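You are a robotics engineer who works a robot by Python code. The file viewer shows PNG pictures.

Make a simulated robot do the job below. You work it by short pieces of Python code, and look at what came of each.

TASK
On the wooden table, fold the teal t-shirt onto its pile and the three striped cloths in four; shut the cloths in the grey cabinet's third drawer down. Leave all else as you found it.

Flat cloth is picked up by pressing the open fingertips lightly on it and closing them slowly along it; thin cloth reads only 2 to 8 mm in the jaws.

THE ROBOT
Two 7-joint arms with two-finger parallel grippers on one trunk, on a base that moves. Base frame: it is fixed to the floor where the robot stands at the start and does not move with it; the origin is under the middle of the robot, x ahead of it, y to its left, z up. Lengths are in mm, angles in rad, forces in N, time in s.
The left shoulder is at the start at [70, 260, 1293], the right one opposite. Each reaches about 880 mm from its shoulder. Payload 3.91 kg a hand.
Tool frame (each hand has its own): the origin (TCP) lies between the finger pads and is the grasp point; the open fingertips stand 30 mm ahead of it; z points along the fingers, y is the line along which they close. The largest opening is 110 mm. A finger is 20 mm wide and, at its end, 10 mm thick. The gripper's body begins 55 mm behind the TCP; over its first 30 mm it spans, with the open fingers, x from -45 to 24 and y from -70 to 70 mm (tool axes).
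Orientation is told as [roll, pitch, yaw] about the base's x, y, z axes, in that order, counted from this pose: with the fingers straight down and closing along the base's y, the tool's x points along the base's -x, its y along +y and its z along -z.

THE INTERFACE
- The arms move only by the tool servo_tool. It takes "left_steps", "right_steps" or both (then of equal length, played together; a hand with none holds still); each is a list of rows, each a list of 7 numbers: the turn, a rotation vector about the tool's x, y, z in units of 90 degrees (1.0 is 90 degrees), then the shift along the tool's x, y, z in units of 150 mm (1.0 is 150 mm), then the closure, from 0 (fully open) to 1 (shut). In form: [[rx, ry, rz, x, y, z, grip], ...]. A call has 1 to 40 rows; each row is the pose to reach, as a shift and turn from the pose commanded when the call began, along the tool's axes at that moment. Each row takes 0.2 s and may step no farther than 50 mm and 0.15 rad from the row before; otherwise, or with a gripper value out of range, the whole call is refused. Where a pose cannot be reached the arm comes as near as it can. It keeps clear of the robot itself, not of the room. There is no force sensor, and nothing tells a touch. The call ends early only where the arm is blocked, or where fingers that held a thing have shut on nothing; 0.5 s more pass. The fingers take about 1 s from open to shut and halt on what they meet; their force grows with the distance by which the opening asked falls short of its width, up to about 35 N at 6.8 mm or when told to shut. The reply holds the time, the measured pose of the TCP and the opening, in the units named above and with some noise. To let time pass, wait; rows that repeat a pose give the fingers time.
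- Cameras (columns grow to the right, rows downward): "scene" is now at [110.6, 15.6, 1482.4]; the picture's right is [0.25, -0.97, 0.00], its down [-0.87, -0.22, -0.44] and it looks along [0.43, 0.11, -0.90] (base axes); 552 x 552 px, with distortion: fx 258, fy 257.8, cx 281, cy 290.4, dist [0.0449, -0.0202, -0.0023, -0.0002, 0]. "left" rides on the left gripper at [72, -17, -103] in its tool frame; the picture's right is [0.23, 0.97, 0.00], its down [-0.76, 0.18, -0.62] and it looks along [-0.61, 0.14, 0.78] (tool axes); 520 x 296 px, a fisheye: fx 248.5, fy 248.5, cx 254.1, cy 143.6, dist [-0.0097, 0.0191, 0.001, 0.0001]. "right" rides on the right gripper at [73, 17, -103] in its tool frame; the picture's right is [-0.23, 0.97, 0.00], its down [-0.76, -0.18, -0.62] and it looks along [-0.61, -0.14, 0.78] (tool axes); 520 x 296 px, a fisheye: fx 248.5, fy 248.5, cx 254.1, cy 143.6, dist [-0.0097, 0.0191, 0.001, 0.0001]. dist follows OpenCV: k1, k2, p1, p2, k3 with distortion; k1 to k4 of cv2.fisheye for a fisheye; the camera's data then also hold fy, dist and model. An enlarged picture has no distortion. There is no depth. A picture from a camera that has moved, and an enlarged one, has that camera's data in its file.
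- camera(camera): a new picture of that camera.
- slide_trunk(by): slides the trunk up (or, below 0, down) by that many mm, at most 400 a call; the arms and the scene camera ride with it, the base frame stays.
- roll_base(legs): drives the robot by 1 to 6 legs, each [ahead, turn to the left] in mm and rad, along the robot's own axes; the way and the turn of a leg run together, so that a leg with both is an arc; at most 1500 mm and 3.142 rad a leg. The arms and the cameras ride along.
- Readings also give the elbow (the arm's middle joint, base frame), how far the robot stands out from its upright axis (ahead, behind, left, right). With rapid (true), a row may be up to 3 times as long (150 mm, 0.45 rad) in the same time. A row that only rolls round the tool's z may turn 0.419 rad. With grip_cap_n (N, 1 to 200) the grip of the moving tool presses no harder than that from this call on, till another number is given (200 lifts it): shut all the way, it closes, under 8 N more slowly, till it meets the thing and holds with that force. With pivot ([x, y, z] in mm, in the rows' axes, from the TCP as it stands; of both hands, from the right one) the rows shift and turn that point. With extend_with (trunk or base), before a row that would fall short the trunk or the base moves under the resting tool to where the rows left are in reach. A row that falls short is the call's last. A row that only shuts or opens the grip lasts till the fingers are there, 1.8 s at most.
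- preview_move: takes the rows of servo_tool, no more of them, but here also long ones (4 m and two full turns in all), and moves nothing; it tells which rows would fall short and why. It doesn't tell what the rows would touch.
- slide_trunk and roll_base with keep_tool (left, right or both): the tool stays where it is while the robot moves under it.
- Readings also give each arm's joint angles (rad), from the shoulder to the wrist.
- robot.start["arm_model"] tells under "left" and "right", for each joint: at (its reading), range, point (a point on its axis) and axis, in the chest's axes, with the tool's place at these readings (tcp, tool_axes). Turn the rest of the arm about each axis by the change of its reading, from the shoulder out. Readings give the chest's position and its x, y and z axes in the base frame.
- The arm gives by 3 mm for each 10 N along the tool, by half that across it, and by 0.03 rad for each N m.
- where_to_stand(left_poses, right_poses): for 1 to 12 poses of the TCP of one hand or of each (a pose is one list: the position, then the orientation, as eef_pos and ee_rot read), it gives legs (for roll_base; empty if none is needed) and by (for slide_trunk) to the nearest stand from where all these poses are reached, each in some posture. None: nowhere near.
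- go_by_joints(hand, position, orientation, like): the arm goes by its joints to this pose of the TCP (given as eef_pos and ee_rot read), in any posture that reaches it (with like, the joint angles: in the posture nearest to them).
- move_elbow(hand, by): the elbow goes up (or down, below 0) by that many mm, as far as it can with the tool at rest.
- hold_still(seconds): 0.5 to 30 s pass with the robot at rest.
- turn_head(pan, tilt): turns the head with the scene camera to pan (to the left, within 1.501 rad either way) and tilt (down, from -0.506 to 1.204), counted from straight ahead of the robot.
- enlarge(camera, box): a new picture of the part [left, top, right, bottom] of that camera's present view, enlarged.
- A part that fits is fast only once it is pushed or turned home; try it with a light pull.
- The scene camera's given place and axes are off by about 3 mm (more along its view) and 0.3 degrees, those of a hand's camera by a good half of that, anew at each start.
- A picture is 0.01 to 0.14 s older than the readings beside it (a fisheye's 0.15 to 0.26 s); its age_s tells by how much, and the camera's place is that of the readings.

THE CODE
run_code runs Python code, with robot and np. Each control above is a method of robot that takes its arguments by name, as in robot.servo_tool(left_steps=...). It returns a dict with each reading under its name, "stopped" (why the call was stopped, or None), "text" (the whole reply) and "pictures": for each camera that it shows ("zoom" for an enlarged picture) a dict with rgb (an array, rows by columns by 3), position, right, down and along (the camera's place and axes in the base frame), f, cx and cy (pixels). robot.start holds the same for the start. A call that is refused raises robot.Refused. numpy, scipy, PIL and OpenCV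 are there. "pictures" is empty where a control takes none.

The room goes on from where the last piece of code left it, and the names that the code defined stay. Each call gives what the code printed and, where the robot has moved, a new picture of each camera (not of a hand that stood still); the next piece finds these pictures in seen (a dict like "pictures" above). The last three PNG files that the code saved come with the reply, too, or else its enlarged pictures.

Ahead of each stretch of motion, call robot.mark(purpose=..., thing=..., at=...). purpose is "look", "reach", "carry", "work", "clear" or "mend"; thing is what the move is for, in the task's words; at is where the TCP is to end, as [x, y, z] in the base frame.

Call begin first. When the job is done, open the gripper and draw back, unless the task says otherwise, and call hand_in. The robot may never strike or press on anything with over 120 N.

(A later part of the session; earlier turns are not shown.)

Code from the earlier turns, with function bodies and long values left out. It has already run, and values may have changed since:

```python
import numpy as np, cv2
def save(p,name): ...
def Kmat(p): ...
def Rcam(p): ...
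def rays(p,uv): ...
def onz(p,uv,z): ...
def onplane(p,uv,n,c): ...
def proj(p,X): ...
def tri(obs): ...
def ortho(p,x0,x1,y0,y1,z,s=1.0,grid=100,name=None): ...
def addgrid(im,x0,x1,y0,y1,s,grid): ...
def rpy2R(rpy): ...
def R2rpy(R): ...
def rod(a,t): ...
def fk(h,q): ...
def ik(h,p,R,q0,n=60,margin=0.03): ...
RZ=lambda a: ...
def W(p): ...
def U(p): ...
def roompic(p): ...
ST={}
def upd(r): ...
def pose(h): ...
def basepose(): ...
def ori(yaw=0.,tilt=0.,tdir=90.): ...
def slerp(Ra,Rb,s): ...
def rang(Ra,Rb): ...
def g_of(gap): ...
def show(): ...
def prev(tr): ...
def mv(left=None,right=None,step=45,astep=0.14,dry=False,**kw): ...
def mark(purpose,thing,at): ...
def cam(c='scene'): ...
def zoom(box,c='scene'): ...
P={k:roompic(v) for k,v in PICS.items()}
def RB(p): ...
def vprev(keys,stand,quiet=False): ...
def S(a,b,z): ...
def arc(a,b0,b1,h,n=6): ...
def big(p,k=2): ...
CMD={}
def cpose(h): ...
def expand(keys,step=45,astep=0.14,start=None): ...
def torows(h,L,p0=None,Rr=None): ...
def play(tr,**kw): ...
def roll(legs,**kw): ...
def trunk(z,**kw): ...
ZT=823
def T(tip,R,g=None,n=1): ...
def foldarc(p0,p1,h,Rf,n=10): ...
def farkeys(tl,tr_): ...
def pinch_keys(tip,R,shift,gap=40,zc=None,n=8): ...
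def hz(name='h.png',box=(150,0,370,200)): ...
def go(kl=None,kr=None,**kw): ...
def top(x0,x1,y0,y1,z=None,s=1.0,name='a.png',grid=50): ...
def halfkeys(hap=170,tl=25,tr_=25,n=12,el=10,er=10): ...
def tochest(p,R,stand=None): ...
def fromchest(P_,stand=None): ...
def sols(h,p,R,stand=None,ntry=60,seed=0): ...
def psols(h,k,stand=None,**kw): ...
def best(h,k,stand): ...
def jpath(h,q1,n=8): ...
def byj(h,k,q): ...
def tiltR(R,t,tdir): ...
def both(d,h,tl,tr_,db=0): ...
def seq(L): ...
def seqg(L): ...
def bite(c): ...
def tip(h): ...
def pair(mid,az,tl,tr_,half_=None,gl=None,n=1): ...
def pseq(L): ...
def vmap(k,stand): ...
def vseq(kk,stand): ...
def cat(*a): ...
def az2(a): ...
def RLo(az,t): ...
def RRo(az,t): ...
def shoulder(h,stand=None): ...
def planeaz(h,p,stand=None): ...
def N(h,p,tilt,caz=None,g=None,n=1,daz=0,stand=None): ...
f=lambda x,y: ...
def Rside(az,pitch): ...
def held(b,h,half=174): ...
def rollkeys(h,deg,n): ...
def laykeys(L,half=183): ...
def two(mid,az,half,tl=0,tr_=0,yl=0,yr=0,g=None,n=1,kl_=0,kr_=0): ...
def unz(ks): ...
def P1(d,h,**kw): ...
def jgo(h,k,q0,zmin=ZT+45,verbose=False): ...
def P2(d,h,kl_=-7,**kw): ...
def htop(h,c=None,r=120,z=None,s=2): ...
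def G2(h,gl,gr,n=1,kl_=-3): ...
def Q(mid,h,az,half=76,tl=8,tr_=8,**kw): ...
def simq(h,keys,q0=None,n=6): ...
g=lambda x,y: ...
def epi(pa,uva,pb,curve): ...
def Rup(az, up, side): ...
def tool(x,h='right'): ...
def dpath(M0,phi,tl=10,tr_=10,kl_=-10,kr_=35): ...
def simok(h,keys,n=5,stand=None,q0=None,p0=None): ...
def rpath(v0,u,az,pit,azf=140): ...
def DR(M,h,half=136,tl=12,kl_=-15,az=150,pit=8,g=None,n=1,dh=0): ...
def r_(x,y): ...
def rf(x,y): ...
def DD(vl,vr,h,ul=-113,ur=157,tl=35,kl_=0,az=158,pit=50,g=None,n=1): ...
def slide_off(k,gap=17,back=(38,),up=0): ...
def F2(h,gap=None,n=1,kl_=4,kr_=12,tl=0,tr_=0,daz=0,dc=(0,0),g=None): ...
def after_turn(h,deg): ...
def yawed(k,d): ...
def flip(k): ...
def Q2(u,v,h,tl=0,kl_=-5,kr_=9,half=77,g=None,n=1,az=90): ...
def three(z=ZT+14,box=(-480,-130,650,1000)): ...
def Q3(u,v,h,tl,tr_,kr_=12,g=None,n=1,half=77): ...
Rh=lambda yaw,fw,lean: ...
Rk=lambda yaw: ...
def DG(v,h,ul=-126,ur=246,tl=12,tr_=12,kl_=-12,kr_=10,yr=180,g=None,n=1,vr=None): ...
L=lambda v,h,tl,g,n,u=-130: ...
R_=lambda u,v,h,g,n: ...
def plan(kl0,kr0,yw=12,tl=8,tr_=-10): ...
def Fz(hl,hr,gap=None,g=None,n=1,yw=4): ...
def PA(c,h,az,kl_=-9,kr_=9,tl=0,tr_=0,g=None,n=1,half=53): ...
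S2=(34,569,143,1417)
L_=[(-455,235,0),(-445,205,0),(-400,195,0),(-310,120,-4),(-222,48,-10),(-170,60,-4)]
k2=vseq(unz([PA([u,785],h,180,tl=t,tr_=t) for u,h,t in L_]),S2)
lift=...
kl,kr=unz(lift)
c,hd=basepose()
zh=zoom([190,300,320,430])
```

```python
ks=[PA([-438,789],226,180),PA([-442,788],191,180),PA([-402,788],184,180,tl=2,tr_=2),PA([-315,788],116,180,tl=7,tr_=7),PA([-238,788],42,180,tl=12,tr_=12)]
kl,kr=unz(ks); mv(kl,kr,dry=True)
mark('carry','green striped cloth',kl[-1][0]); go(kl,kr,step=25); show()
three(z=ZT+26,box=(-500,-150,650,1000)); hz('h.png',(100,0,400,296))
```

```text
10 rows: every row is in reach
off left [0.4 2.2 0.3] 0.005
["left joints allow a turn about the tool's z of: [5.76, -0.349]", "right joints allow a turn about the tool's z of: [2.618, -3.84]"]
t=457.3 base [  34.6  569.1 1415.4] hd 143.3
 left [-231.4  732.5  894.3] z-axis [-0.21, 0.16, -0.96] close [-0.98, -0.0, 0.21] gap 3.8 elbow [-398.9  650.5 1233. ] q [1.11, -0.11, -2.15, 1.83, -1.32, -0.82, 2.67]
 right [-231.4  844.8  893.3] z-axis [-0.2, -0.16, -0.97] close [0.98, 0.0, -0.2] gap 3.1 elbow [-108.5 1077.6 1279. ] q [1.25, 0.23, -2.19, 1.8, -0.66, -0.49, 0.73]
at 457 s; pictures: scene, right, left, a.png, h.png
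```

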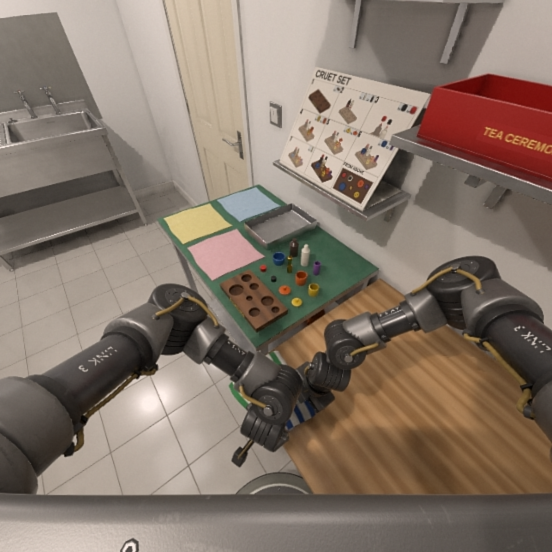

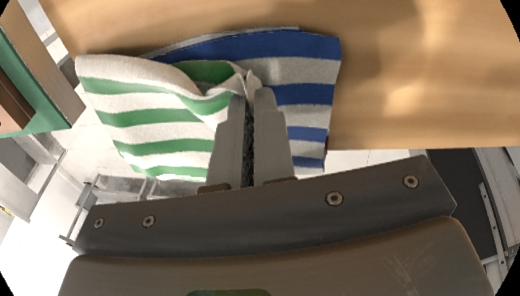

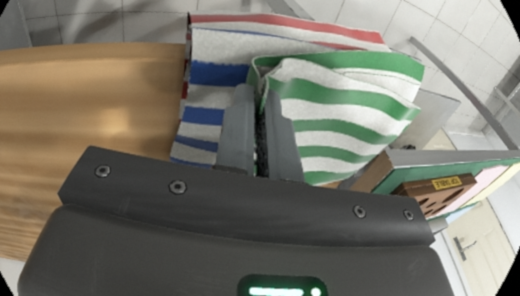

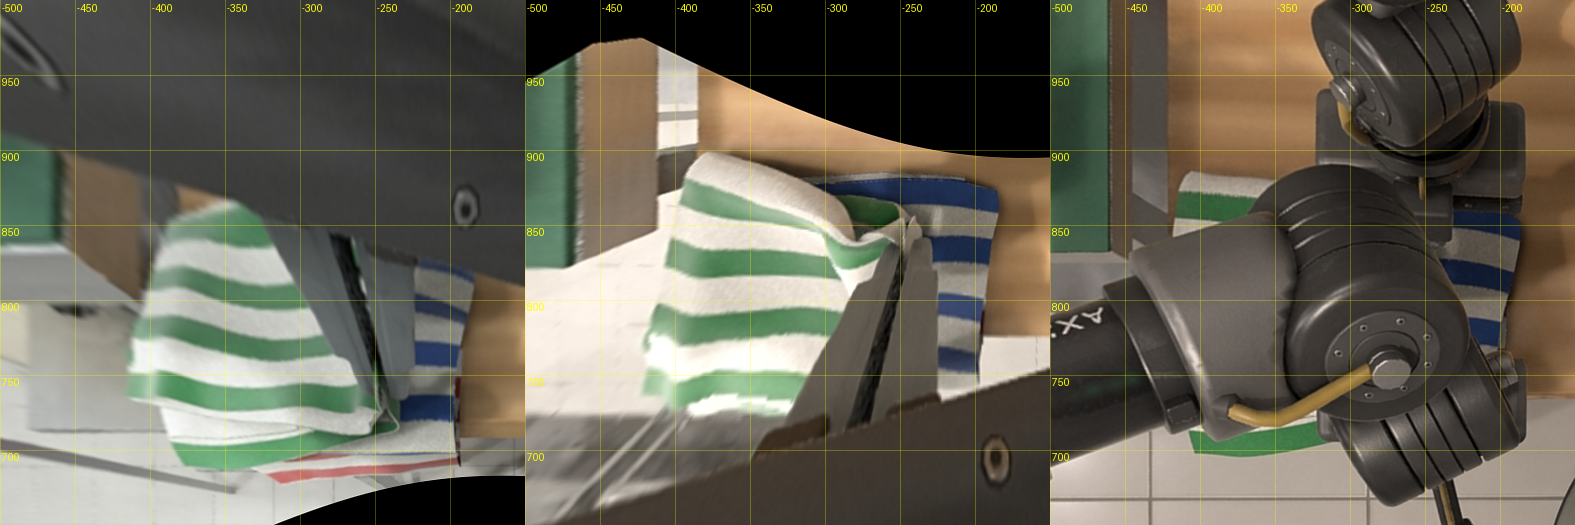

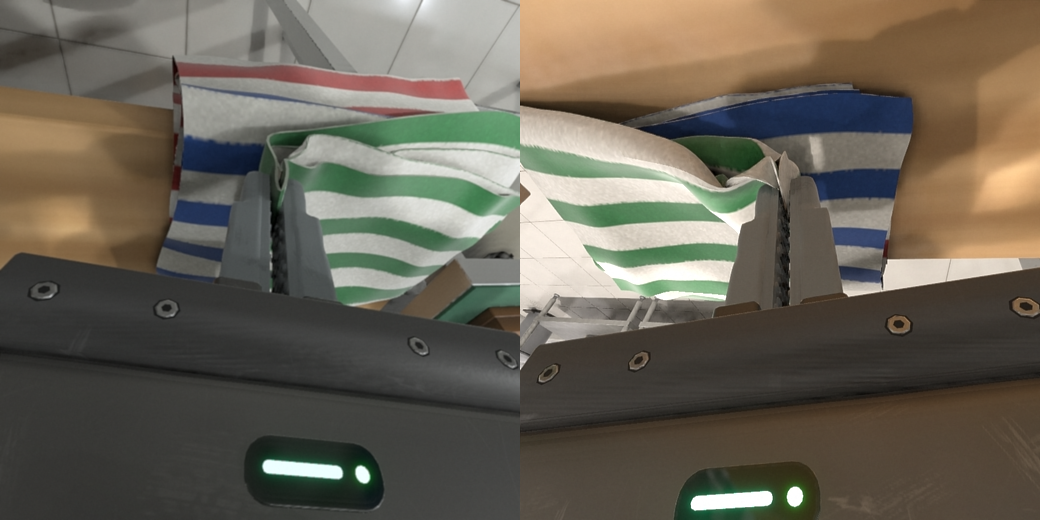

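```python
ks=[PA([-229,788],29,180,tl=12,tr_=12,n=2),PA([-214,788],32,180,tl=9,tr_=12,g=g_of(33),n=4),PA([-200,788],44,180,tl=5,tr_=10,g=g_of(33),n=2),PA([-170,788],42,180,tl=-3,tr_=6,g=g_of(33),n=3),PA([-172,788],75,180,tl=-6,tr_=2,g=g_of(33),n=1,half=60)]
kl,kr=unz(ks); mv(kl,kr,dry=True)
mark('clear','green striped cloth',kl[-1][0]); go(kl,kr); show()
three(z=ZT+26,box=(-500,-150,650,1000)); hz('h.png',(100,0,400,296))
```

```text
12 rows: every row is in reach
["left joints allow a turn about the tool's z of: [5.76, -0.524]", "right joints allow a turn about the tool's z of: [2.094, -4.014]"]
t=461.1 base [  34.5  569.  1415.4] hd 143.3
 left [-175.   723.3  926.8] z-axis [0.1, 0.16, -0.98] close [-0.99, -0.0, -0.1] gap 33.2 elbow [-431.2  620.1 1236. ] q [1.11, 0.01, -2.02, 1.99, -1.13, -0.68, 2.54]
 right [-171.   852.3  927.6] z-axis [-0.03, -0.16, -0.99] close [1.0, 0.0, -0.03] gap 33.2 elbow [-103.3 1093.9 1305. ] q [1.32, 0.27, -2.17, 1.97, -0.86, -0.42, 0.92]
at 461 s; pictures: scene, right, left, a.png, h.png
```

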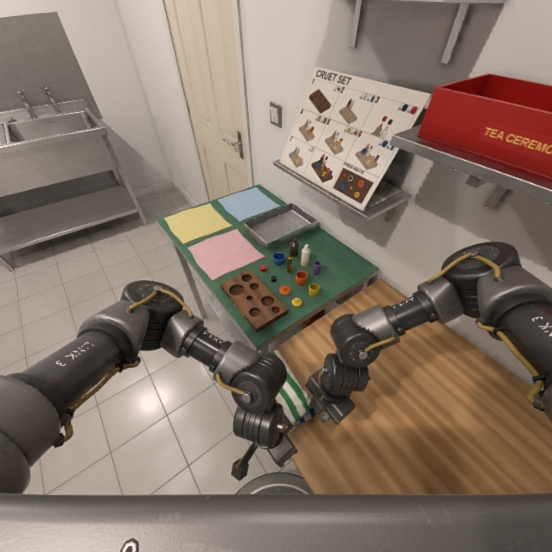

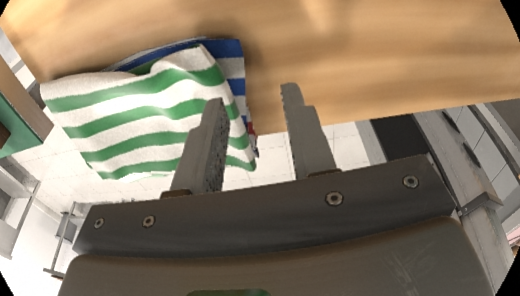

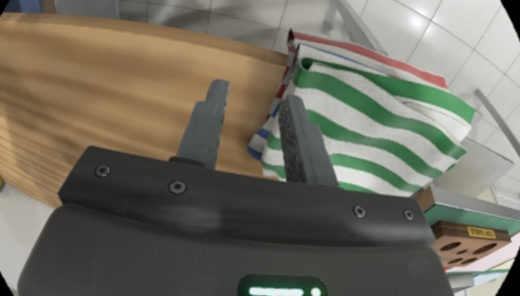

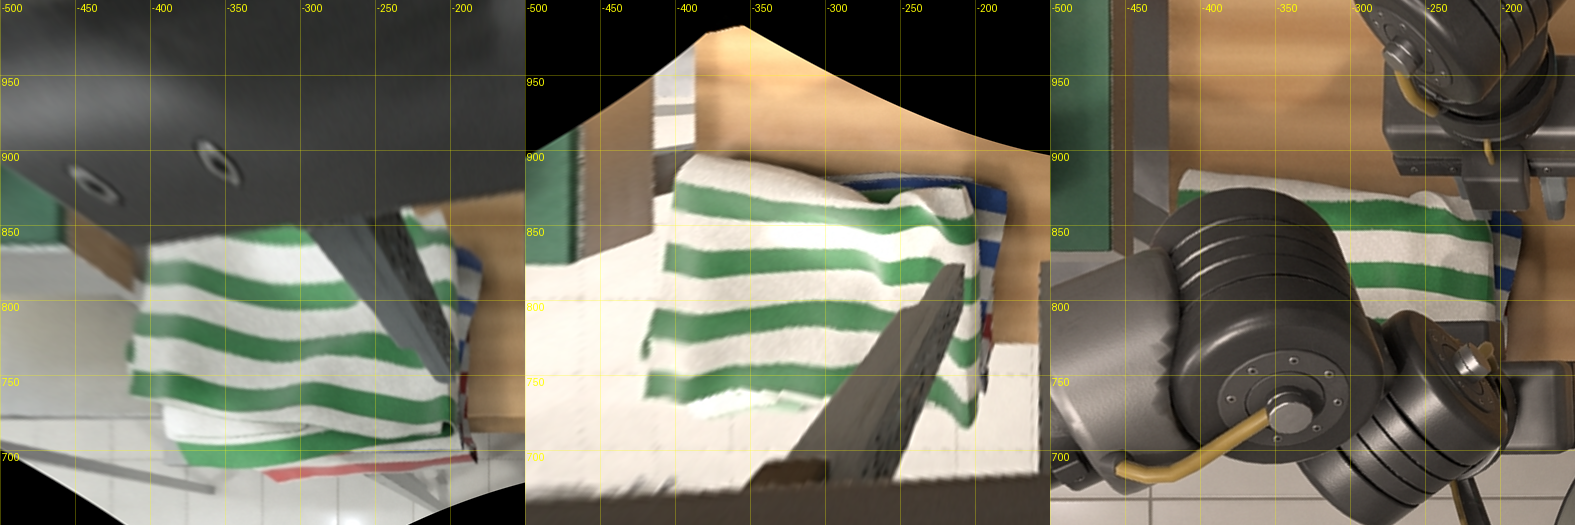

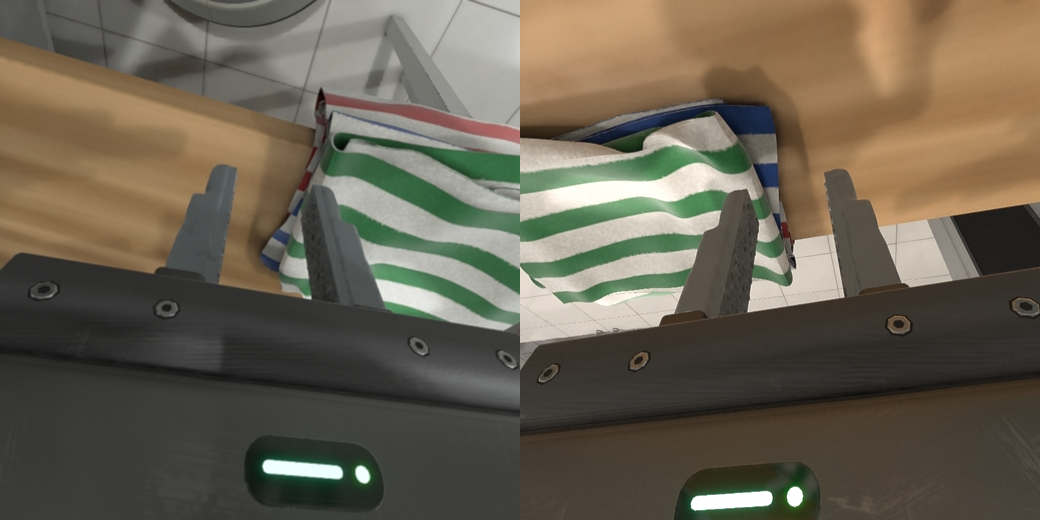

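```python
save(np.hstack([P['cab']['rgb'],P['cabz']['rgb']]),'a.png'); print(P['cab']['position'],P['cab']['along'])
save(np.hstack([P['s0']['rgb'],P['s1']['rgb'],P['s2']['rgb']]),'b.png')
for k in ('s0','s1','s2'): print(P[k]['position'],P[k]['along'])
```

```text
[ 176.7  608.1 1626.7] [ 0.7 -0.  -0.8]
[ 111.6   -5.5 1482.4] [ 0.4  0.  -0.9]
[ 103.    47.3 1500.7] [ 0.5  0.5 -0.8]
[  71.2   72.8 1513.1] [ 0.2  0.7 -0.6]
at 461 s; pictures: a.png, b.png
```

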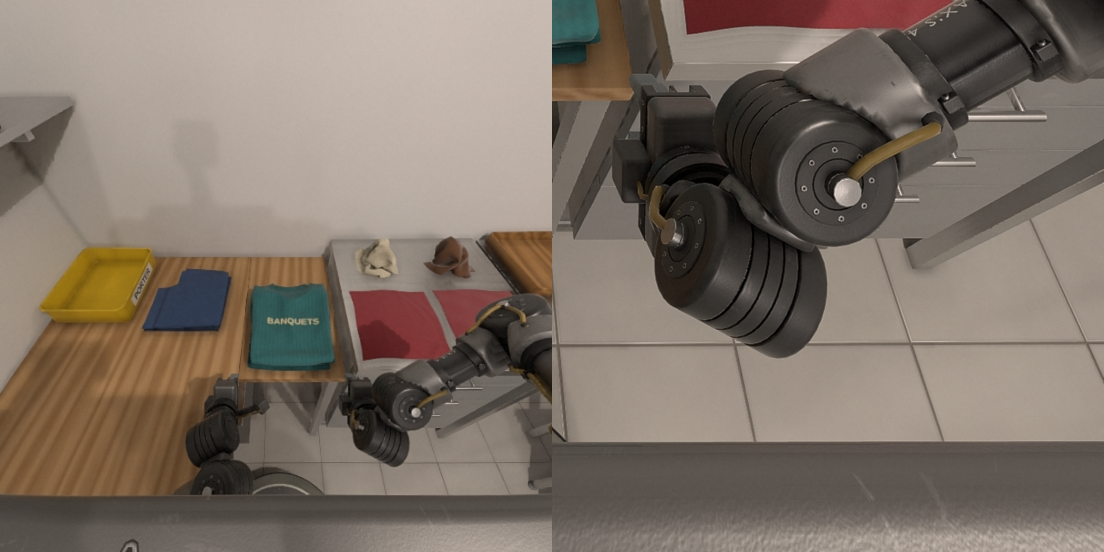

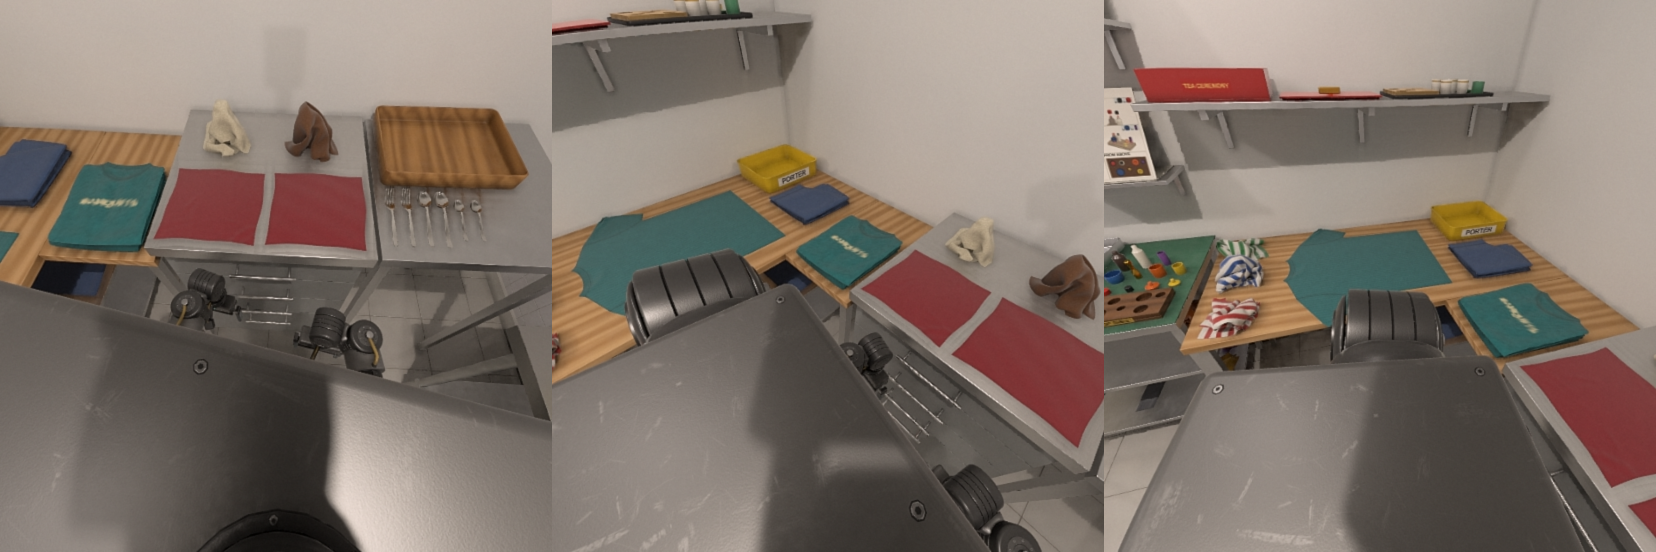

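```python
mark('reach',"grey cabinet's third drawer",[50,110,920])
c,hd=basepose()
roll([[0,float(np.radians(111)-hd)],[-654,float(np.radians(-111))]]); show()
z=zoom([190,300,370,480]); save(z['rgb'],'z.png')
```

```text
t=468.1 base [-283.1  103.8 1415.4] hd 0.4
 left [-22.7 107.1 927.6] z-axis [0.01, -0.19, -0.98] close [0.79, 0.6, -0.1] gap 33.2 elbow [ 119.7  343.6 1236. ] q [1.11, 0.01, -2.02, 1.99, -1.14, -0.68, 2.54]
 right [ 52.4   1.7 927.7] z-axis [-0.07, 0.15, -0.99] close [-0.79, -0.61, -0.04] gap 33.2 elbow [ 143.9 -232.2 1304. ] q [1.31, 0.28, -2.17, 1.97, -0.86, -0.42, 0.92]
at 468 s; pictures: scene, right, left, z.png
```

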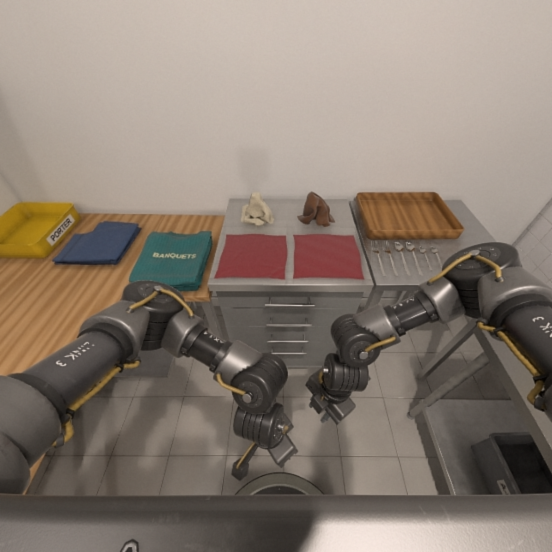

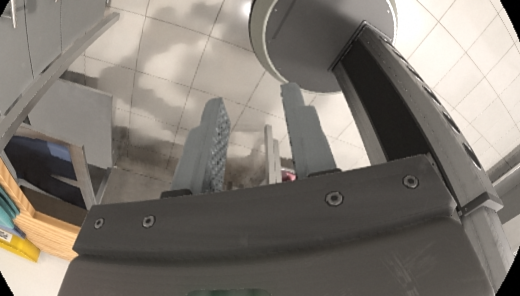

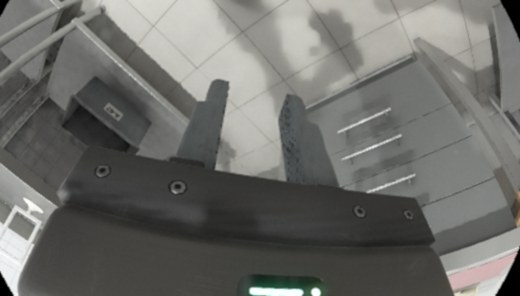

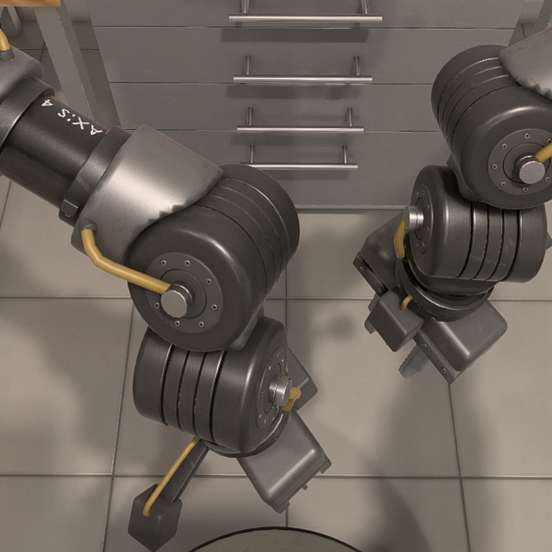

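```python
zh=zoom([205,265,355,415]); zl=zoom([310,60,470,220],'left'); P['cabh1']=zh
save(np.hstack([zh['rgb'],cv2.resize(zl['rgb'],(552,552))]),'z.png')
```

```text
at 468 s; pictures: z.png
```

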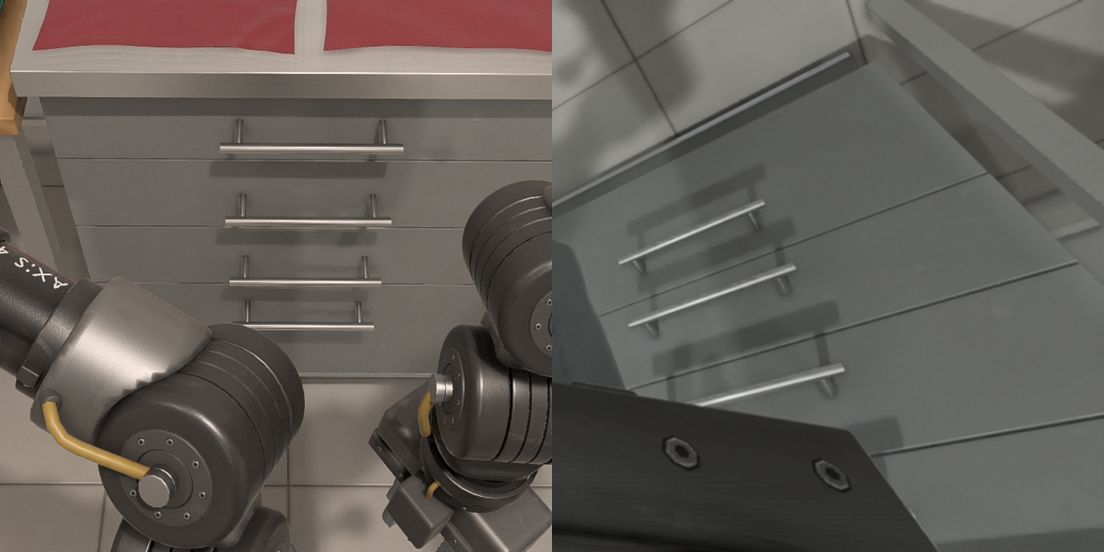

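```python
for nm,a,b in (('h4 R',(619,263),(375,327)),('h3 R',(629,325),(382,283)),('h3 L',(795,267),(229,283)),('h2 L',(844,368),(225,222)),('post3 L',(786,293),(245,257)),('post3 R',(654,335),(364,258))):
    print(nm,tri([(zl,r_(*a)),(zh,b)]))
for nm,uv in (('seam34',[(120,284),(450,285)]),('seam23',[(77,226),(450,228)]),('seam12',[(57,158),(450,161)]),('top',[(42,98),(450,99)])):
    print(nm,onplane(zh,uv,np.array([1.,0,0]),np.array([517.,0,0])) )
print(onplane(zh,[(220,148),(403,149)],np.array([1.,0,0]),np.array([482.,0,0])))
```

```text
h4 R (array([494. , -31.2, 379.1]), [4.2, 4.2])
h3 R (array([492.9, -30.8, 504.6]), [3.8, 3.8])
h3 L (array([494.9, 172.3, 501.4]), [4.1, 4.1])
h2 L (array([494.9, 172. , 647.4]), [3.3, 3.3])
post3 L (array([536. , 152. , 499.8]), [4.3, 4.3])
post3 R (array([531.4, -10.7, 503. ]), [5.6, 5.6])
Traceback (most recent call last):
  File "code219", line 5, in <module>
    print(nm,onplane(zh,uv,np.array([1.,0,0]),np.array([517.,0,0])) )
             ~~~~~~~^^^^^^^^^^^^^^^^^^^^^^^^^^^^^^^^^^^^^^^^^^^^^^^
ValueError: operands could not be broadcast together with shapes (3,) (2,)
at 468 s; pictures: none, as the robot has not moved
```

```python
def onu(p,uvs,u):
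    d=rays(p,uvs); o=p['position']; return np.round(o+d*((u-o[0])/d[:,0])[:,None],1)
for nm,uv in (('seam34',[(120,284),(450,285)]),('seam23',[(77,226),(450,228)]),('seam12',[(57,158),(450,161)]),('top',[(42,98),(450,99)])): print(nm,onu(zh,uv,533).tolist())
print('steel edge',onz(zh,[(100,71),(450,72)],870))
def Rlev(h,az,pit): return Rup(az,-pit,1 if h=='left' else -1)   # level hand, camera outside
TZ=870; dz=1415.4-TZ
pl,Rl_=cpose('left'); pr,Rr_=cpose('right')
Rr1=Rlev('right',8,4); Rl1=Rlev('left',-5,10)
kr=[T([200,0,930],slerp(Rr_,Rr1,0.4)),T([320,30,1000],slerp(Rr_,Rr1,0.75)),T([400,57,503+dz+8],Rr1)]
kl=[T([60,230,960],slerp(Rl_,Rl1,0.35)),T([160,340,1100],slerp(Rl_,Rl1,0.7)),T([230,400,1240],Rl1)]
simq('right',kr+[T([509,72,503+dz],Rr1),T([120,72,503+dz],Rr1)]); simq('left',kl); mv(kl,kr,dry=True)
```

```text
seam34 [[533.0, 335.0, 432.9], [533.0, -131.6, 434.6]]
seam23 [[533.0, 372.3, 580.1], [533.0, -112.2, 579.5]]
seam12 [[533.0, 372.8, 725.0], [533.0, -93.1, 722.4]]
top [[533.0, 370.3, 833.3], [533.0, -78.2, 834.3]]
steel edge [[539.9 302.1 870. ]
 [540.4 -74.2 870. ]]
   [1.27, 0.47, -2.16, 1.95, -0.36, -0.92, 0.52] 0.1 0.0 elbow [ 118.5 -301.3 1296.9]
   [1.31, 0.27, -2.48, 1.74, 0.74, -1.16, -0.01] 0.0 0.0 elbow [ 139.4 -237.4 1295.7]
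   [1.22, 0.08, -2.53, 1.31, 1.19, -1.21, -0.2] 0.0 0.0 elbow [ 134.7 -164.7 1260.1]
   [1.13, 0.02, -2.21, 0.83, 0.6, -0.83, 0.16] 0.1 0.0 elbow [ 122.3 -138.1 1235.5]
   [0.08, 0.2, -1.53, 1.97, 1.42, -0.18, -1.76] 0.0 0.0 elbow [-181.6 -200.2 1039.6]
   [1.39, -0.07, -2.39, 2.28, -1.44, -1.0, 2.97] 13.0 0.047 elbow [ 150.8  318.  1324.7]
   [1.86, -0.04, -2.54, 2.48, -1.44, -1.01, 2.97] 54.9 0.221 elbow [ 153.9  334.1 1500.3]
   [2.25, -0.14, -2.54, 2.48, -1.44, -0.88, 2.97] 116.6 0.389 elbow [  91.6  296.9 1629.2]
14 rows: left hand would fall short: row 4, 5, 6, 7, 8, 9, 10, 11, 12, 13, 14 (row 4: joint 5, 7 at its end (1 is at the shoulder); short by 7.0 mm and 0.035 rad; the last pose is in reach with the trunk moved by -300.0 mm; with extend_with the robot looks for a place from which the rows are in reach)
at 468 s; pictures: scene
```

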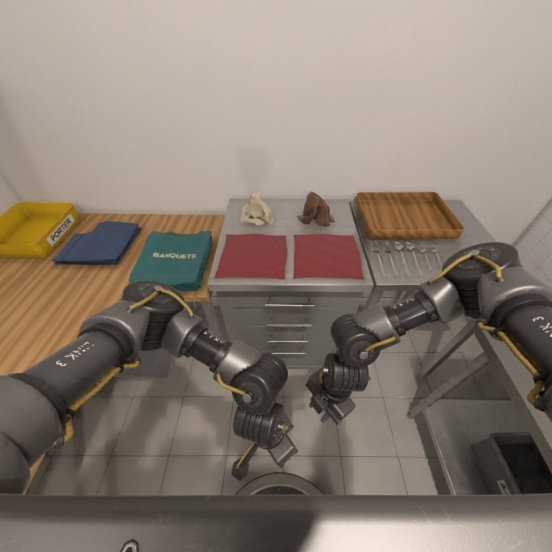

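```python
kR=T([400,57,503+dz+8],Rr1); kL=T([250,400,1210],Rl1)
qR,e,a=ik('right',*tochest(kR[0],kR[1]),np.array([0.3,0.05,-0.5,1.5,0,-0.2,-1.4])); print(np.round(qR,2),e); jpath('right',qR,6)
qL,e,a=ik('left',*tochest(kL[0],kL[1]),np.array([0.0,0.3,-0.3,2.2,0,-0.8,-1.4])); print(np.round(qL,2),e); jpath('left',qL,6)
```

```text
[ 0.2 -0.1 -0.5  1.5  0.4 -0.2 -1.6] 0.015164703451036717
   tip [ 49.9   5.3 897.9] elbow [ 143.2 -233.1 1304.3]
   tip [ 36.1 183.8 946. ] elbow [ 125.4 -204.8 1247.5]
   tip [  63.6  311.7 1041.9] elbow [  96.9 -178.5 1195.3]
   tip [ 143.3  363.1 1142. ] elbow [  59.1 -154.5 1149.2]
   tip [ 258.   328.  1195.6] elbow [  13.1 -133.  1110.3]
   tip [ 362.6  216.6 1167.4] elbow [ -39.8 -113.8 1079.5]
   tip [ 400.    57.  1056.4] elbow [ -98.5  -96.4 1057.9]
[-0.   0.5 -0.1  2.4 -0.  -0.9 -1. ] 0.03543851995680179
   tip [-22.1 101.  898.3] elbow [ 119.2  342.4 1236.5]
   tip [-49.6  -9.  971.9] elbow [  85.4  373.2 1183.4]
   tip [   0.1  -56.4 1062.5] elbow [  41.6  406.8 1138.8]
   tip [  95.3  -25.7 1132.5] elbow [ -11.   443.  1105.1]
   tip [ 190.2   77.9 1170.1] elbow [ -70.   480.8 1084.4]
   tip [ 247.1  231.  1187.9] elbow [-132.6  519.1 1078.7]
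   tip [ 250.  400. 1210.] elbow [-194.7  556.8 1088.8]
at 468 s; pictures: none, as the robot has not moved
```

```python
TZ=900; dz=1415.4-TZ
Rr1=Rlev('right',6,25); Rl1=Rlev('left',-25,35)
kr=[T([220,10,930],slerp(Rr_,Rr1,0.45)),T([420,62,503+dz+35],Rr1)]
kl=[T([70,215,960],slerp(Rl_,Rl1,0.45)),T([230,400,1200],Rl1)]
pull=[T([507,72,497+dz],Rr1),T([300,72,497+dz],Rr1),T([100,72,497+dz],Rr1)]
simq('right',kr+pull); simq('left',kl); mv(kl+[kl[-1]]*3,kr+pull,dry=True)
```

```text
[1.34, 0.37, -2.13, 1.86, -0.6, -0.79, 0.79] 0.0 0.0 elbow [ 137.6 -266.5 1315.3]
   [1.41, 0.17, -2.14, 1.5, -0.21, -1.12, 0.73] 0.0 0.0 elbow [ 158.3 -193.7 1338.3]
   [1.31, 0.01, -2.2, 0.95, -0.12, -0.77, 0.69] 0.0 0.0 elbow [ 149.1 -131.7 1299.5]
   [1.33, 0.13, -2.28, 1.77, -0.09, -1.47, 0.75] 0.0 0.0 elbow [ 151.4 -180.3 1306.9]
   [1.21, -0.03, -2.46, 2.13, -0.0, -1.98, 0.86] 16.5 0.055 elbow [ 132.5 -123.3 1258.3]
   [1.33, 0.09, -2.24, 2.3, -1.4, -1.07, 2.52] 0.0 0.0 elbow [ 148.8  375.2 1307.1]
   [2.09, 1.21, -2.49, 2.39, -0.2, -0.61, 0.23] 0.0 0.0 elbow [ -73.2  712.3 1470.3]
26 rows: right hand would fall short: row 26 (row 26: joint 6 at its end (1 is at the shoulder); short by 25.0 mm and 0.0 rad; no clear posture reaches the last pose from here; it does with the base 100.0 mm ahead and 0.0 to the left; it does with the tool turned by [0.017, 0.192, 0.175] rad about the base axes; with extend_with the robot looks for a place from which the rows are in reach)
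at 468 s; pictures: scene
```

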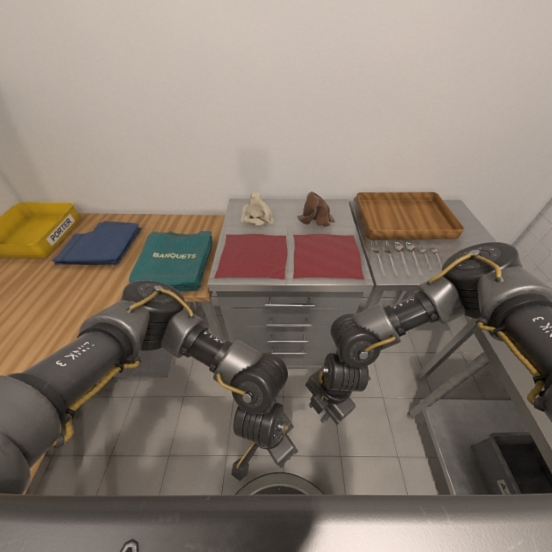

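```python
Rr1=Rlev('right',5,35); Rl1=Rlev('left',-12,50)
kr=[T([220,10,945],slerp(Rr_,Rr1,0.45),g_of(36)),T([420,64,503+dz+45],Rr1,g_of(38))]
kl=[T([90,200,970],slerp(Rl_,Rl1,0.5),g_of(40)),T([270,320,1195],Rl1,g_of(50))]
pull=[T([505,72,495+dz],Rr1),T([300,72,495+dz],Rr1),T([100,72,495+dz],Rr1)]
simq('right',kr+pull); simq('left',kl); mv(kl+[kl[-1]]*3,kr+pull,dry=True)
```

```text
[1.4, 0.34, -2.11, 1.86, -0.74, -0.68, 0.92] 0.0 0.0 elbow [ 146.2 -255.8 1337. ]
   [1.47, 0.15, -2.01, 1.47, -0.66, -0.94, 1.01] 0.0 0.0 elbow [ 163.9 -181.5 1364.8]
   [1.36, -0.02, -2.14, 0.91, -0.38, -0.61, 0.81] 0.0 0.0 elbow [ 154.3 -120.3 1320.3]
   [1.23, 0.19, -1.87, 1.74, -0.87, -1.33, 1.12] 0.0 0.0 elbow [ 140.6 -195.2 1279.2]
   [0.94, 0.2, -2.0, 2.19, -0.32, -1.98, 0.67] 0.2 0.001 elbow [  84.9 -200.4 1182.5]
   [1.39, 0.11, -2.11, 2.22, -1.33, -0.82, 2.38] 0.0 0.0 elbow [ 154.8  381.5 1330.8]
   [1.82, 0.71, -1.84, 2.27, -1.18, -0.6, 1.28] 0.0 0.0 elbow [  83.   589.8 1483.4]
25 rows: every row is in reach
at 468 s; pictures: scene
```

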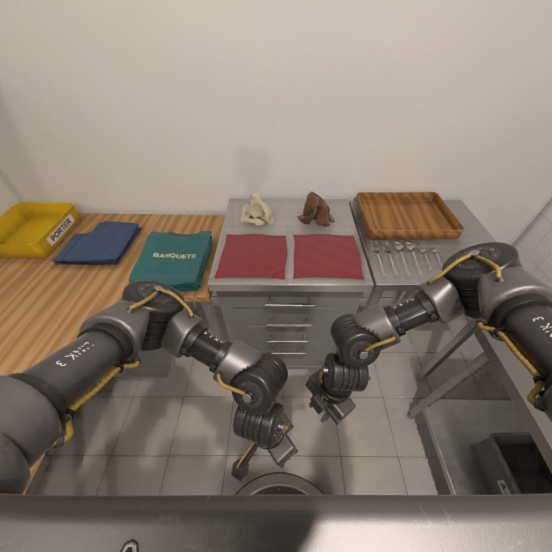

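```python
mark('reach',"grey cabinet's third drawer",[395,62,565])
go(kl,kr); 
r=upd(robot.slide_trunk(by=-400)); print(r['stopped']); r=upd(robot.slide_trunk(by=float(TZ-basepose()[0][2]))); print(r['stopped']); CMD.clear()
show(); ph=cam(); 
a=proj(ph,[[494,70,503]])[0]; zh=zoom([a[0]-75,a[1]-75,a[0]+75,a[1]+75]); zr=zoom([130,0,390,260],'right')
save(np.hstack([zh['rgb'],cv2.resize(zr['rgb'],(552,552))]),'z.png')
```

```text
["left joints allow a turn about the tool's z of: [4.189, -1.571]", "right joints allow a turn about the tool's z of: [4.712, -4.538]"]
None
None
t=478.9 base [-282.5  104.7  898.2] hd 0.4
 left [250.5 325.7 702.9] z-axis [0.63, -0.13, -0.76] close [0.75, -0.15, 0.65] gap 49.0 elbow [ 80.  583.4 997. ] q [1.94, 0.68, -2.01, 2.28, -1.06, -0.6, 1.29]
 right [396.   62.1 565.7] z-axis [0.82, 0.07, -0.57] close [-0.57, -0.05, -0.82] gap 36.4 elbow [ 164.7 -182.2  850. ] q [1.48, 0.15, -2.01, 1.48, -0.65, -0.94, 1.01]
at 479 s; pictures: scene, right, left, z.png
```

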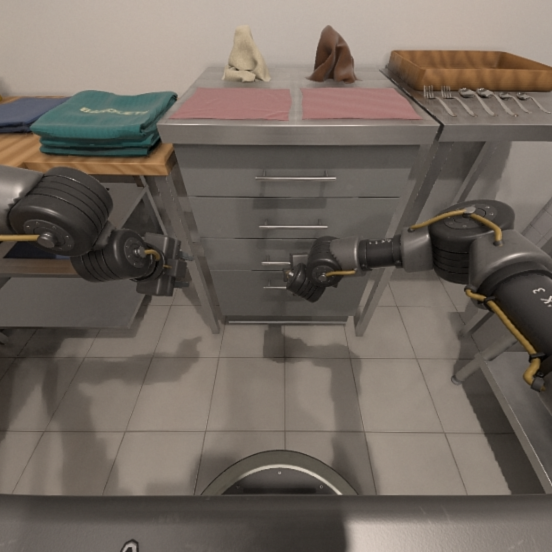

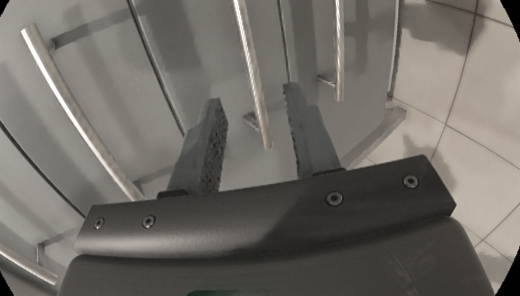

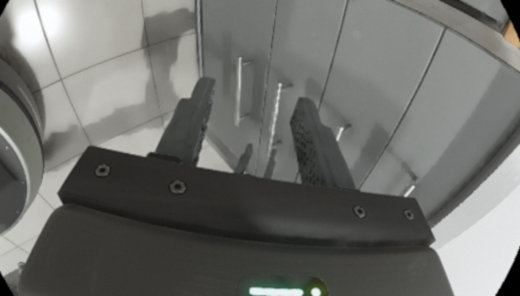

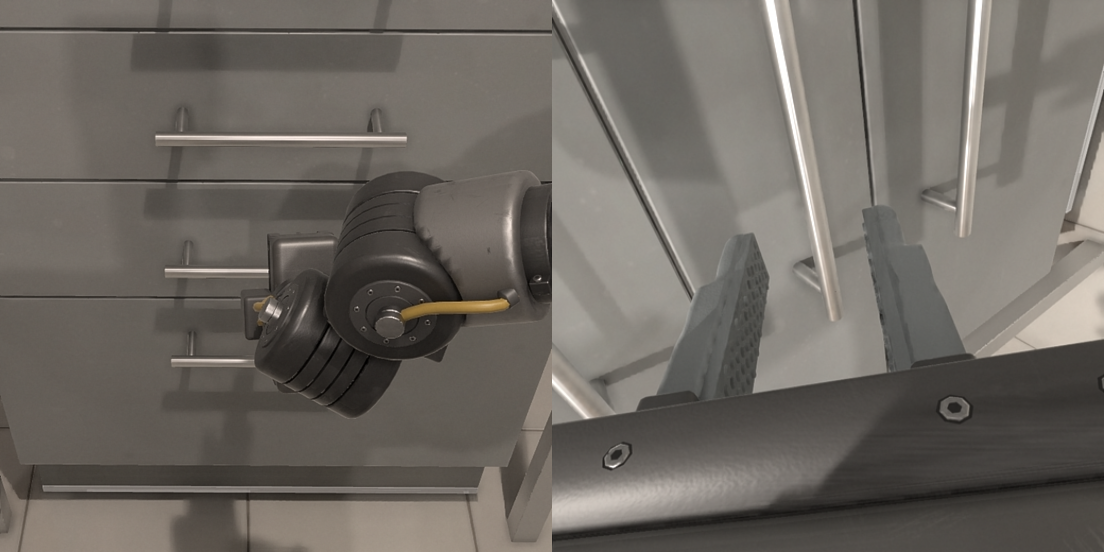

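```python
pl_=cam('left')
print('L end',tri([(zr,r_(836,319)),(zh,(165,272))]),tri([(zr,r_(836,319)),(P['cabh1'],(229,283))]),tri([(zh,(165,272)),(P['cabh1'],(229,283))]),tri([(zr,r_(836,319)),(pl_,(281,84))]))
print('post',tri([(zr,r_(799,267)),(zh,(188,245))]))
zl=zoom([225,50,325,150],'left'); save(zl['rgb'],'z.png')
```

```text
L end (array([483.6, 174.3, 512.1]), [4.0, 4.0]) (array([487.6, 177.6, 508.7]), [3.8, 3.8]) (array([490.1, 174.7, 511.3]), [1.0, 1.0]) (array([479.9, 172.3, 512.6]), [2.3, 2.3])
post (array([527.4, 155.5, 507.2]), [3.5, 3.5])
at 479 s; pictures: z.png
```

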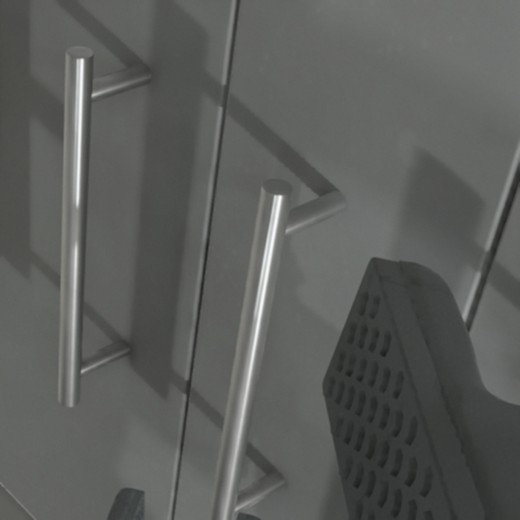

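```python
E=tri([(zr,r_(836,318)),(zl,(276,188))]); print('end',E); print('post',tri([(zr,r_(799,267)),(zl,(340,199))]))
print('4th end',tri([(zr,r_(962,235)),(zl,(79,53))]))
# bar line near its middle, from the right camera, at the end's height
for uv in [(770,0),(792,110),(815,220)]:
    print(onz(zr,[r_(*uv)],E[0][2]), onu(zr,[r_(*uv)],E[0][0]))
```

```text
end (array([480.6, 173.2, 510.5]), [1.0, 1.0])
post (array([521.7, 153.1, 508.1]), [1.5, 1.5])
4th end (array([480.8, 172.7, 388. ]), [1.3, 1.3])
[[481.2   0.9 510.5]] [[480.6   0.8 510.8]]
[[481.3  41.5 510.5]] [[480.6  41.3 510.9]]
[[480.4  98.3 510.5]] [[480.6  98.5 510.4]]
at 479 s; pictures: none, as the robot has not moved
```

```python
Rd=Rlev('right',1,35); B=np.array([480.6,72,510.5]); tg=B+16*Rd[:,2]
mark('reach',"grey cabinet's third drawer",B)
go(None,[T(tg-45*Rd[:,2],Rd,g_of(36)),T(tg,Rd,g_of(36),2),T(tg,Rd,1.0,4)]); print(ST['right_finger_gap'])
mark('work',"grey cabinet's third drawer",B-[60,0,0])
go(None,[T(tg-[15,0,0],Rd,1.0,2),T(tg-[60,0,0],Rd,1.0,3)]); show()
```

```text
["right joints allow a turn about the tool's z of: [4.363, -4.363]"]
11.5
["right joints allow a turn about the tool's z of: [4.538, -4.538]"]
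t=482.8 base [-282.8  104.9  899.7] hd 0.4
 left [250.3 325.8 702.6] z-axis [0.63, -0.13, -0.76] close [0.75, -0.15, 0.65] gap 49.0 elbow [ 81.  583.2 997. ] q [1.93, 0.68, -2.01, 2.28, -1.05, -0.6, 1.29]
 right [410.3  71.8 519. ] z-axis [0.82, 0.01, -0.57] close [-0.57, -0.0, -0.82] gap 11.5 elbow [ 158.3 -146.4  813. ] q [1.38, 0.05, -2.05, 1.27, -0.58, -0.94, 1.0]
at 483 s; pictures: scene, right
```

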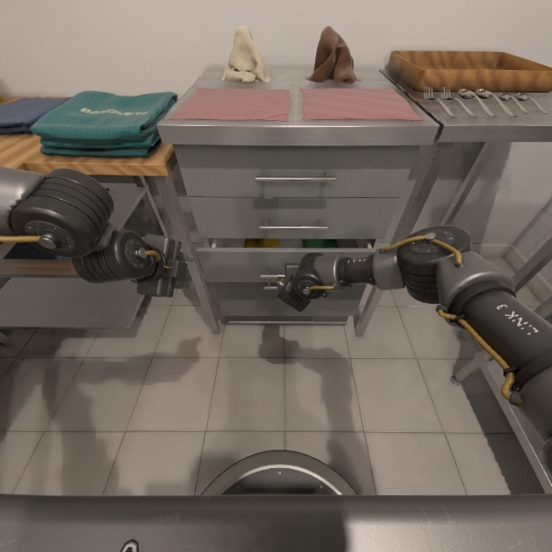

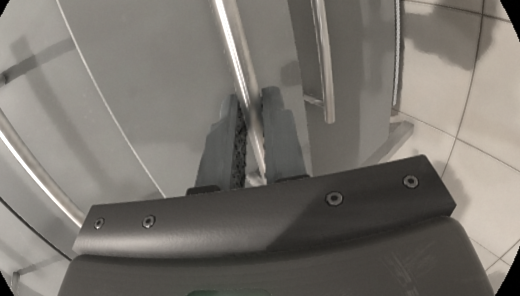

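```python
def ease(p0,p1,R,n,g=1.0): return [T(p0+(p1-p0)*(1-np.cos(np.pi*(i+1)/n))/2,R,g) for i in range(n)]
mark('work',"grey cabinet's third drawer",B-[260,0,0])
go(None,ease(tg-[60,0,0],tg-[260,0,0],Rd,11)); show()
zh=zoom([160,210,420,470]); zl=zoom([100,0,400,296],'left'); save(np.hstack([zh['rgb'],cv2.resize(zl['rgb'],(552,552))]),'z.png')
```

```text
off right [ 2.2 -1.   0.8] 0.015
["right joints allow a turn about the tool's z of: [3.316, -0.873]"]
t=485.3 base [-282.7  104.5  899.8] hd 0.3
 left [250.8 325.4 702.2] z-axis [0.63, -0.13, -0.76] close [0.75, -0.16, 0.65] gap 49.0 elbow [ 81.  583.2 997. ] q [1.93, 0.68, -2.01, 2.28, -1.05, -0.6, 1.29]
 right [211.4  70.8 519.3] z-axis [0.82, 0.0, -0.57] close [-0.57, -0.0, -0.82] gap 11.5 elbow [  53.9 -202.7  632. ] q [0.76, 0.21, -1.31, 1.88, -1.18, -1.73, 0.91]
at 485 s; pictures: scene, right, z.png
```

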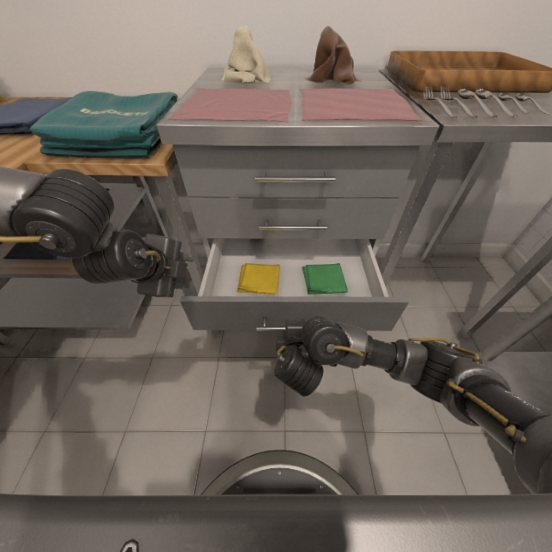

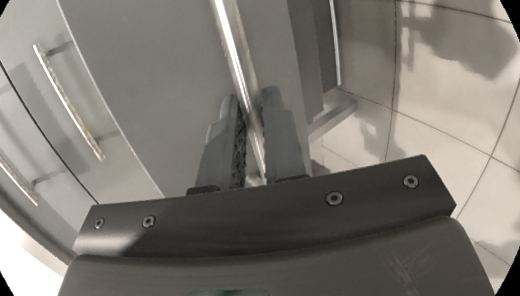

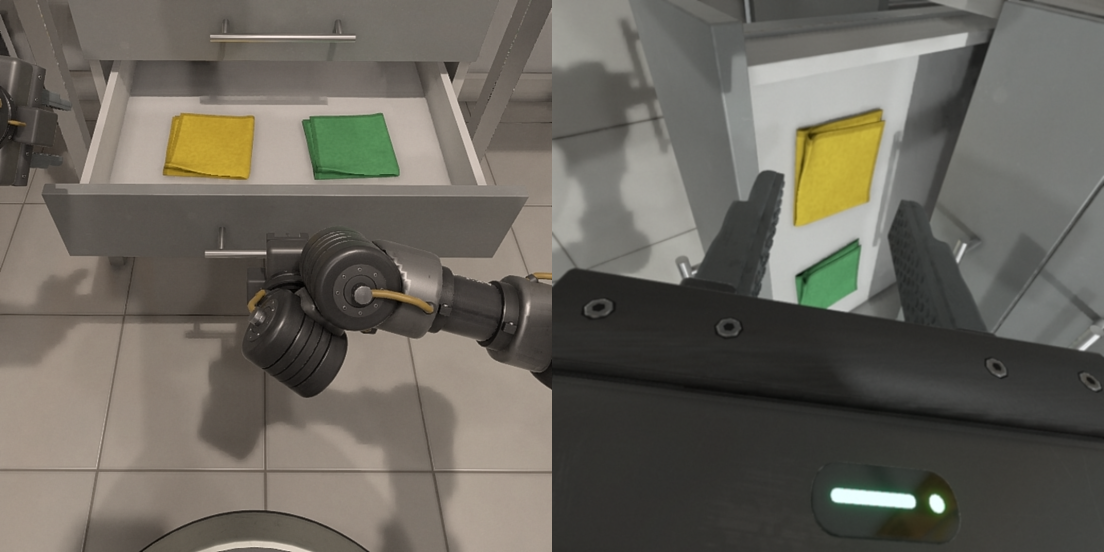

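```python
Y=[tri([(zl,r_(*a)),(zh,b)]) for a,b in (((794,226),(248,179)),((867,203),(254,116)),((880,108),(181,113)),((797,130),(165,177)),((858,239),(303,119)))]
for y in Y: print(y)
print('side top L',tri([(zl,r_(750,68)),(zh,(82,183))]),tri([(zl,r_(988,30)),(zh,(113,61))]))
zf=np.mean([y[0][2] for y in Y[:4]])-8; print(zf)
a=ortho(zh,230,680,-240,380,zf,s=1.3,grid=50); b=ortho(cam('left'),230,680,-240,380,zf,s=1.3,grid=50); save(np.hstack([a,b]),'a.png')
```

```text
(array([378.3, 121.9, 481. ]), [2.4, 2.4])
(array([503.4, 113.6, 490. ]), [3.7, 3.7])
(array([531.2, 237.4, 465.6]), [7.3, 7.3])
(array([387. , 246.9, 476.4]), [1.2, 1.2])
(array([506.2,  33.3, 480.8]), [4.0, 4.0])
side top L (array([303.4, 337. , 555.6]), [5.1, 5.1]) (array([563.4, 340.1, 556.1]), [1.8, 1.8])
470.2568374833276
at 485 s; pictures: a.png
```

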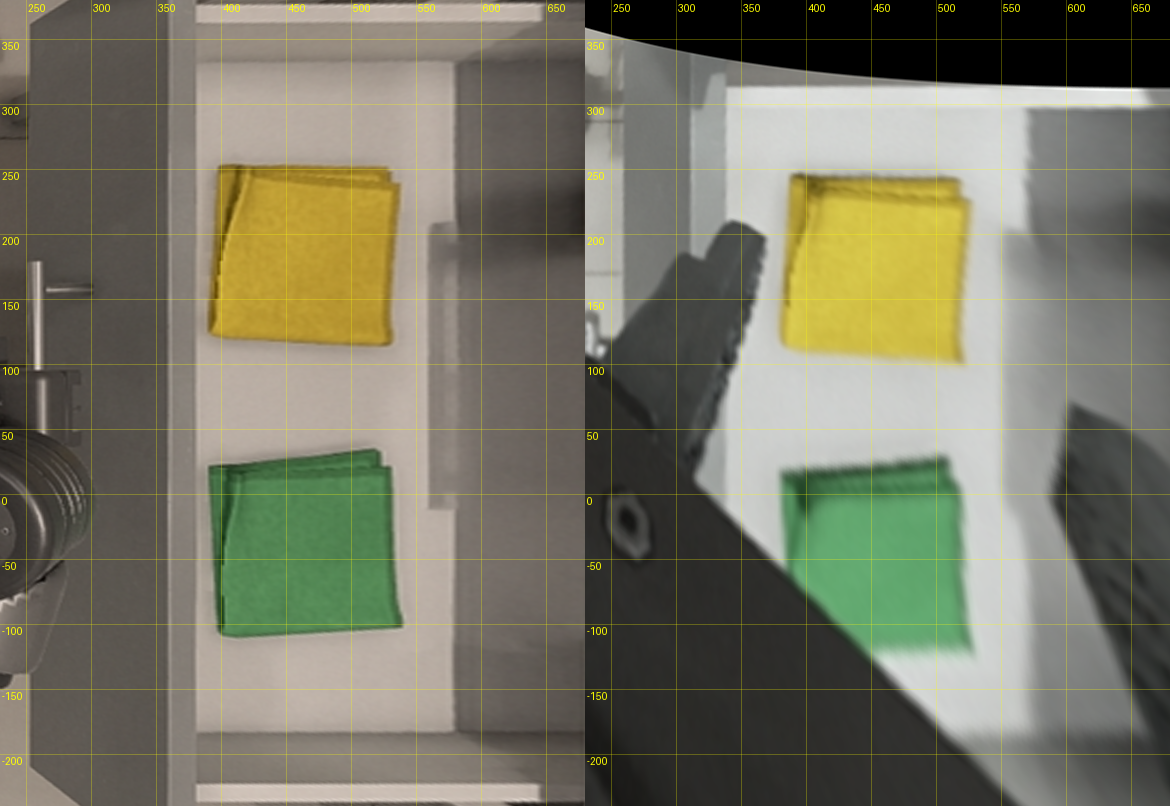

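```python
def hk(P_,pit,az=1,g=1.0,n=1):
    R=Rlev('right',az,pit); return T(B-[P_,0,0]+16*R[:,2],R,g,n)
for pe in (35,45,52):
    ks=[hk(260+140*s,35+(pe-35)*s) for s in np.linspace(0,1,8)[1:]]
    print(pe,simok('right',ks,n=2)[1][-1]); mv(None,ks,dry=True)
```

```text
35 [1.06, 0.13, -2.17, 2.19, -0.0, -1.98, 0.59]
7 rows: right hand would fall short: row 7 (row 7: joint 6 at its end (1 is at the shoulder); short by 18.0 mm and 0.0 rad; the last pose is in reach with the trunk moved by 50.0 mm; with extend_with the robot looks for a place from which the rows are in reach)
45 [0.63, 0.27, -1.55, 2.23, -0.39, -1.98, 0.33]
7 rows: right hand would fall short: row 6, 7 (row 6: the arm would meet the robot's body; short by 20.0 mm and 0.017 rad; the last pose is in reach with the trunk moved by 50.0 mm; with extend_with the robot looks for a place from which the rows are in reach)
52 [0.17, 0.1, -0.88, 2.23, -0.89, -1.97, 0.11]
7 rows: right hand would fall short: row 4, 5, 6, 7 (row 4: the arm would meet the robot's body; short by 15.0 mm and 0.035 rad; the last pose is in reach with the trunk moved by 50.0 mm; with extend_with the robot looks for a place from which the rows are in reach)
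at 485 s; pictures: scene
```

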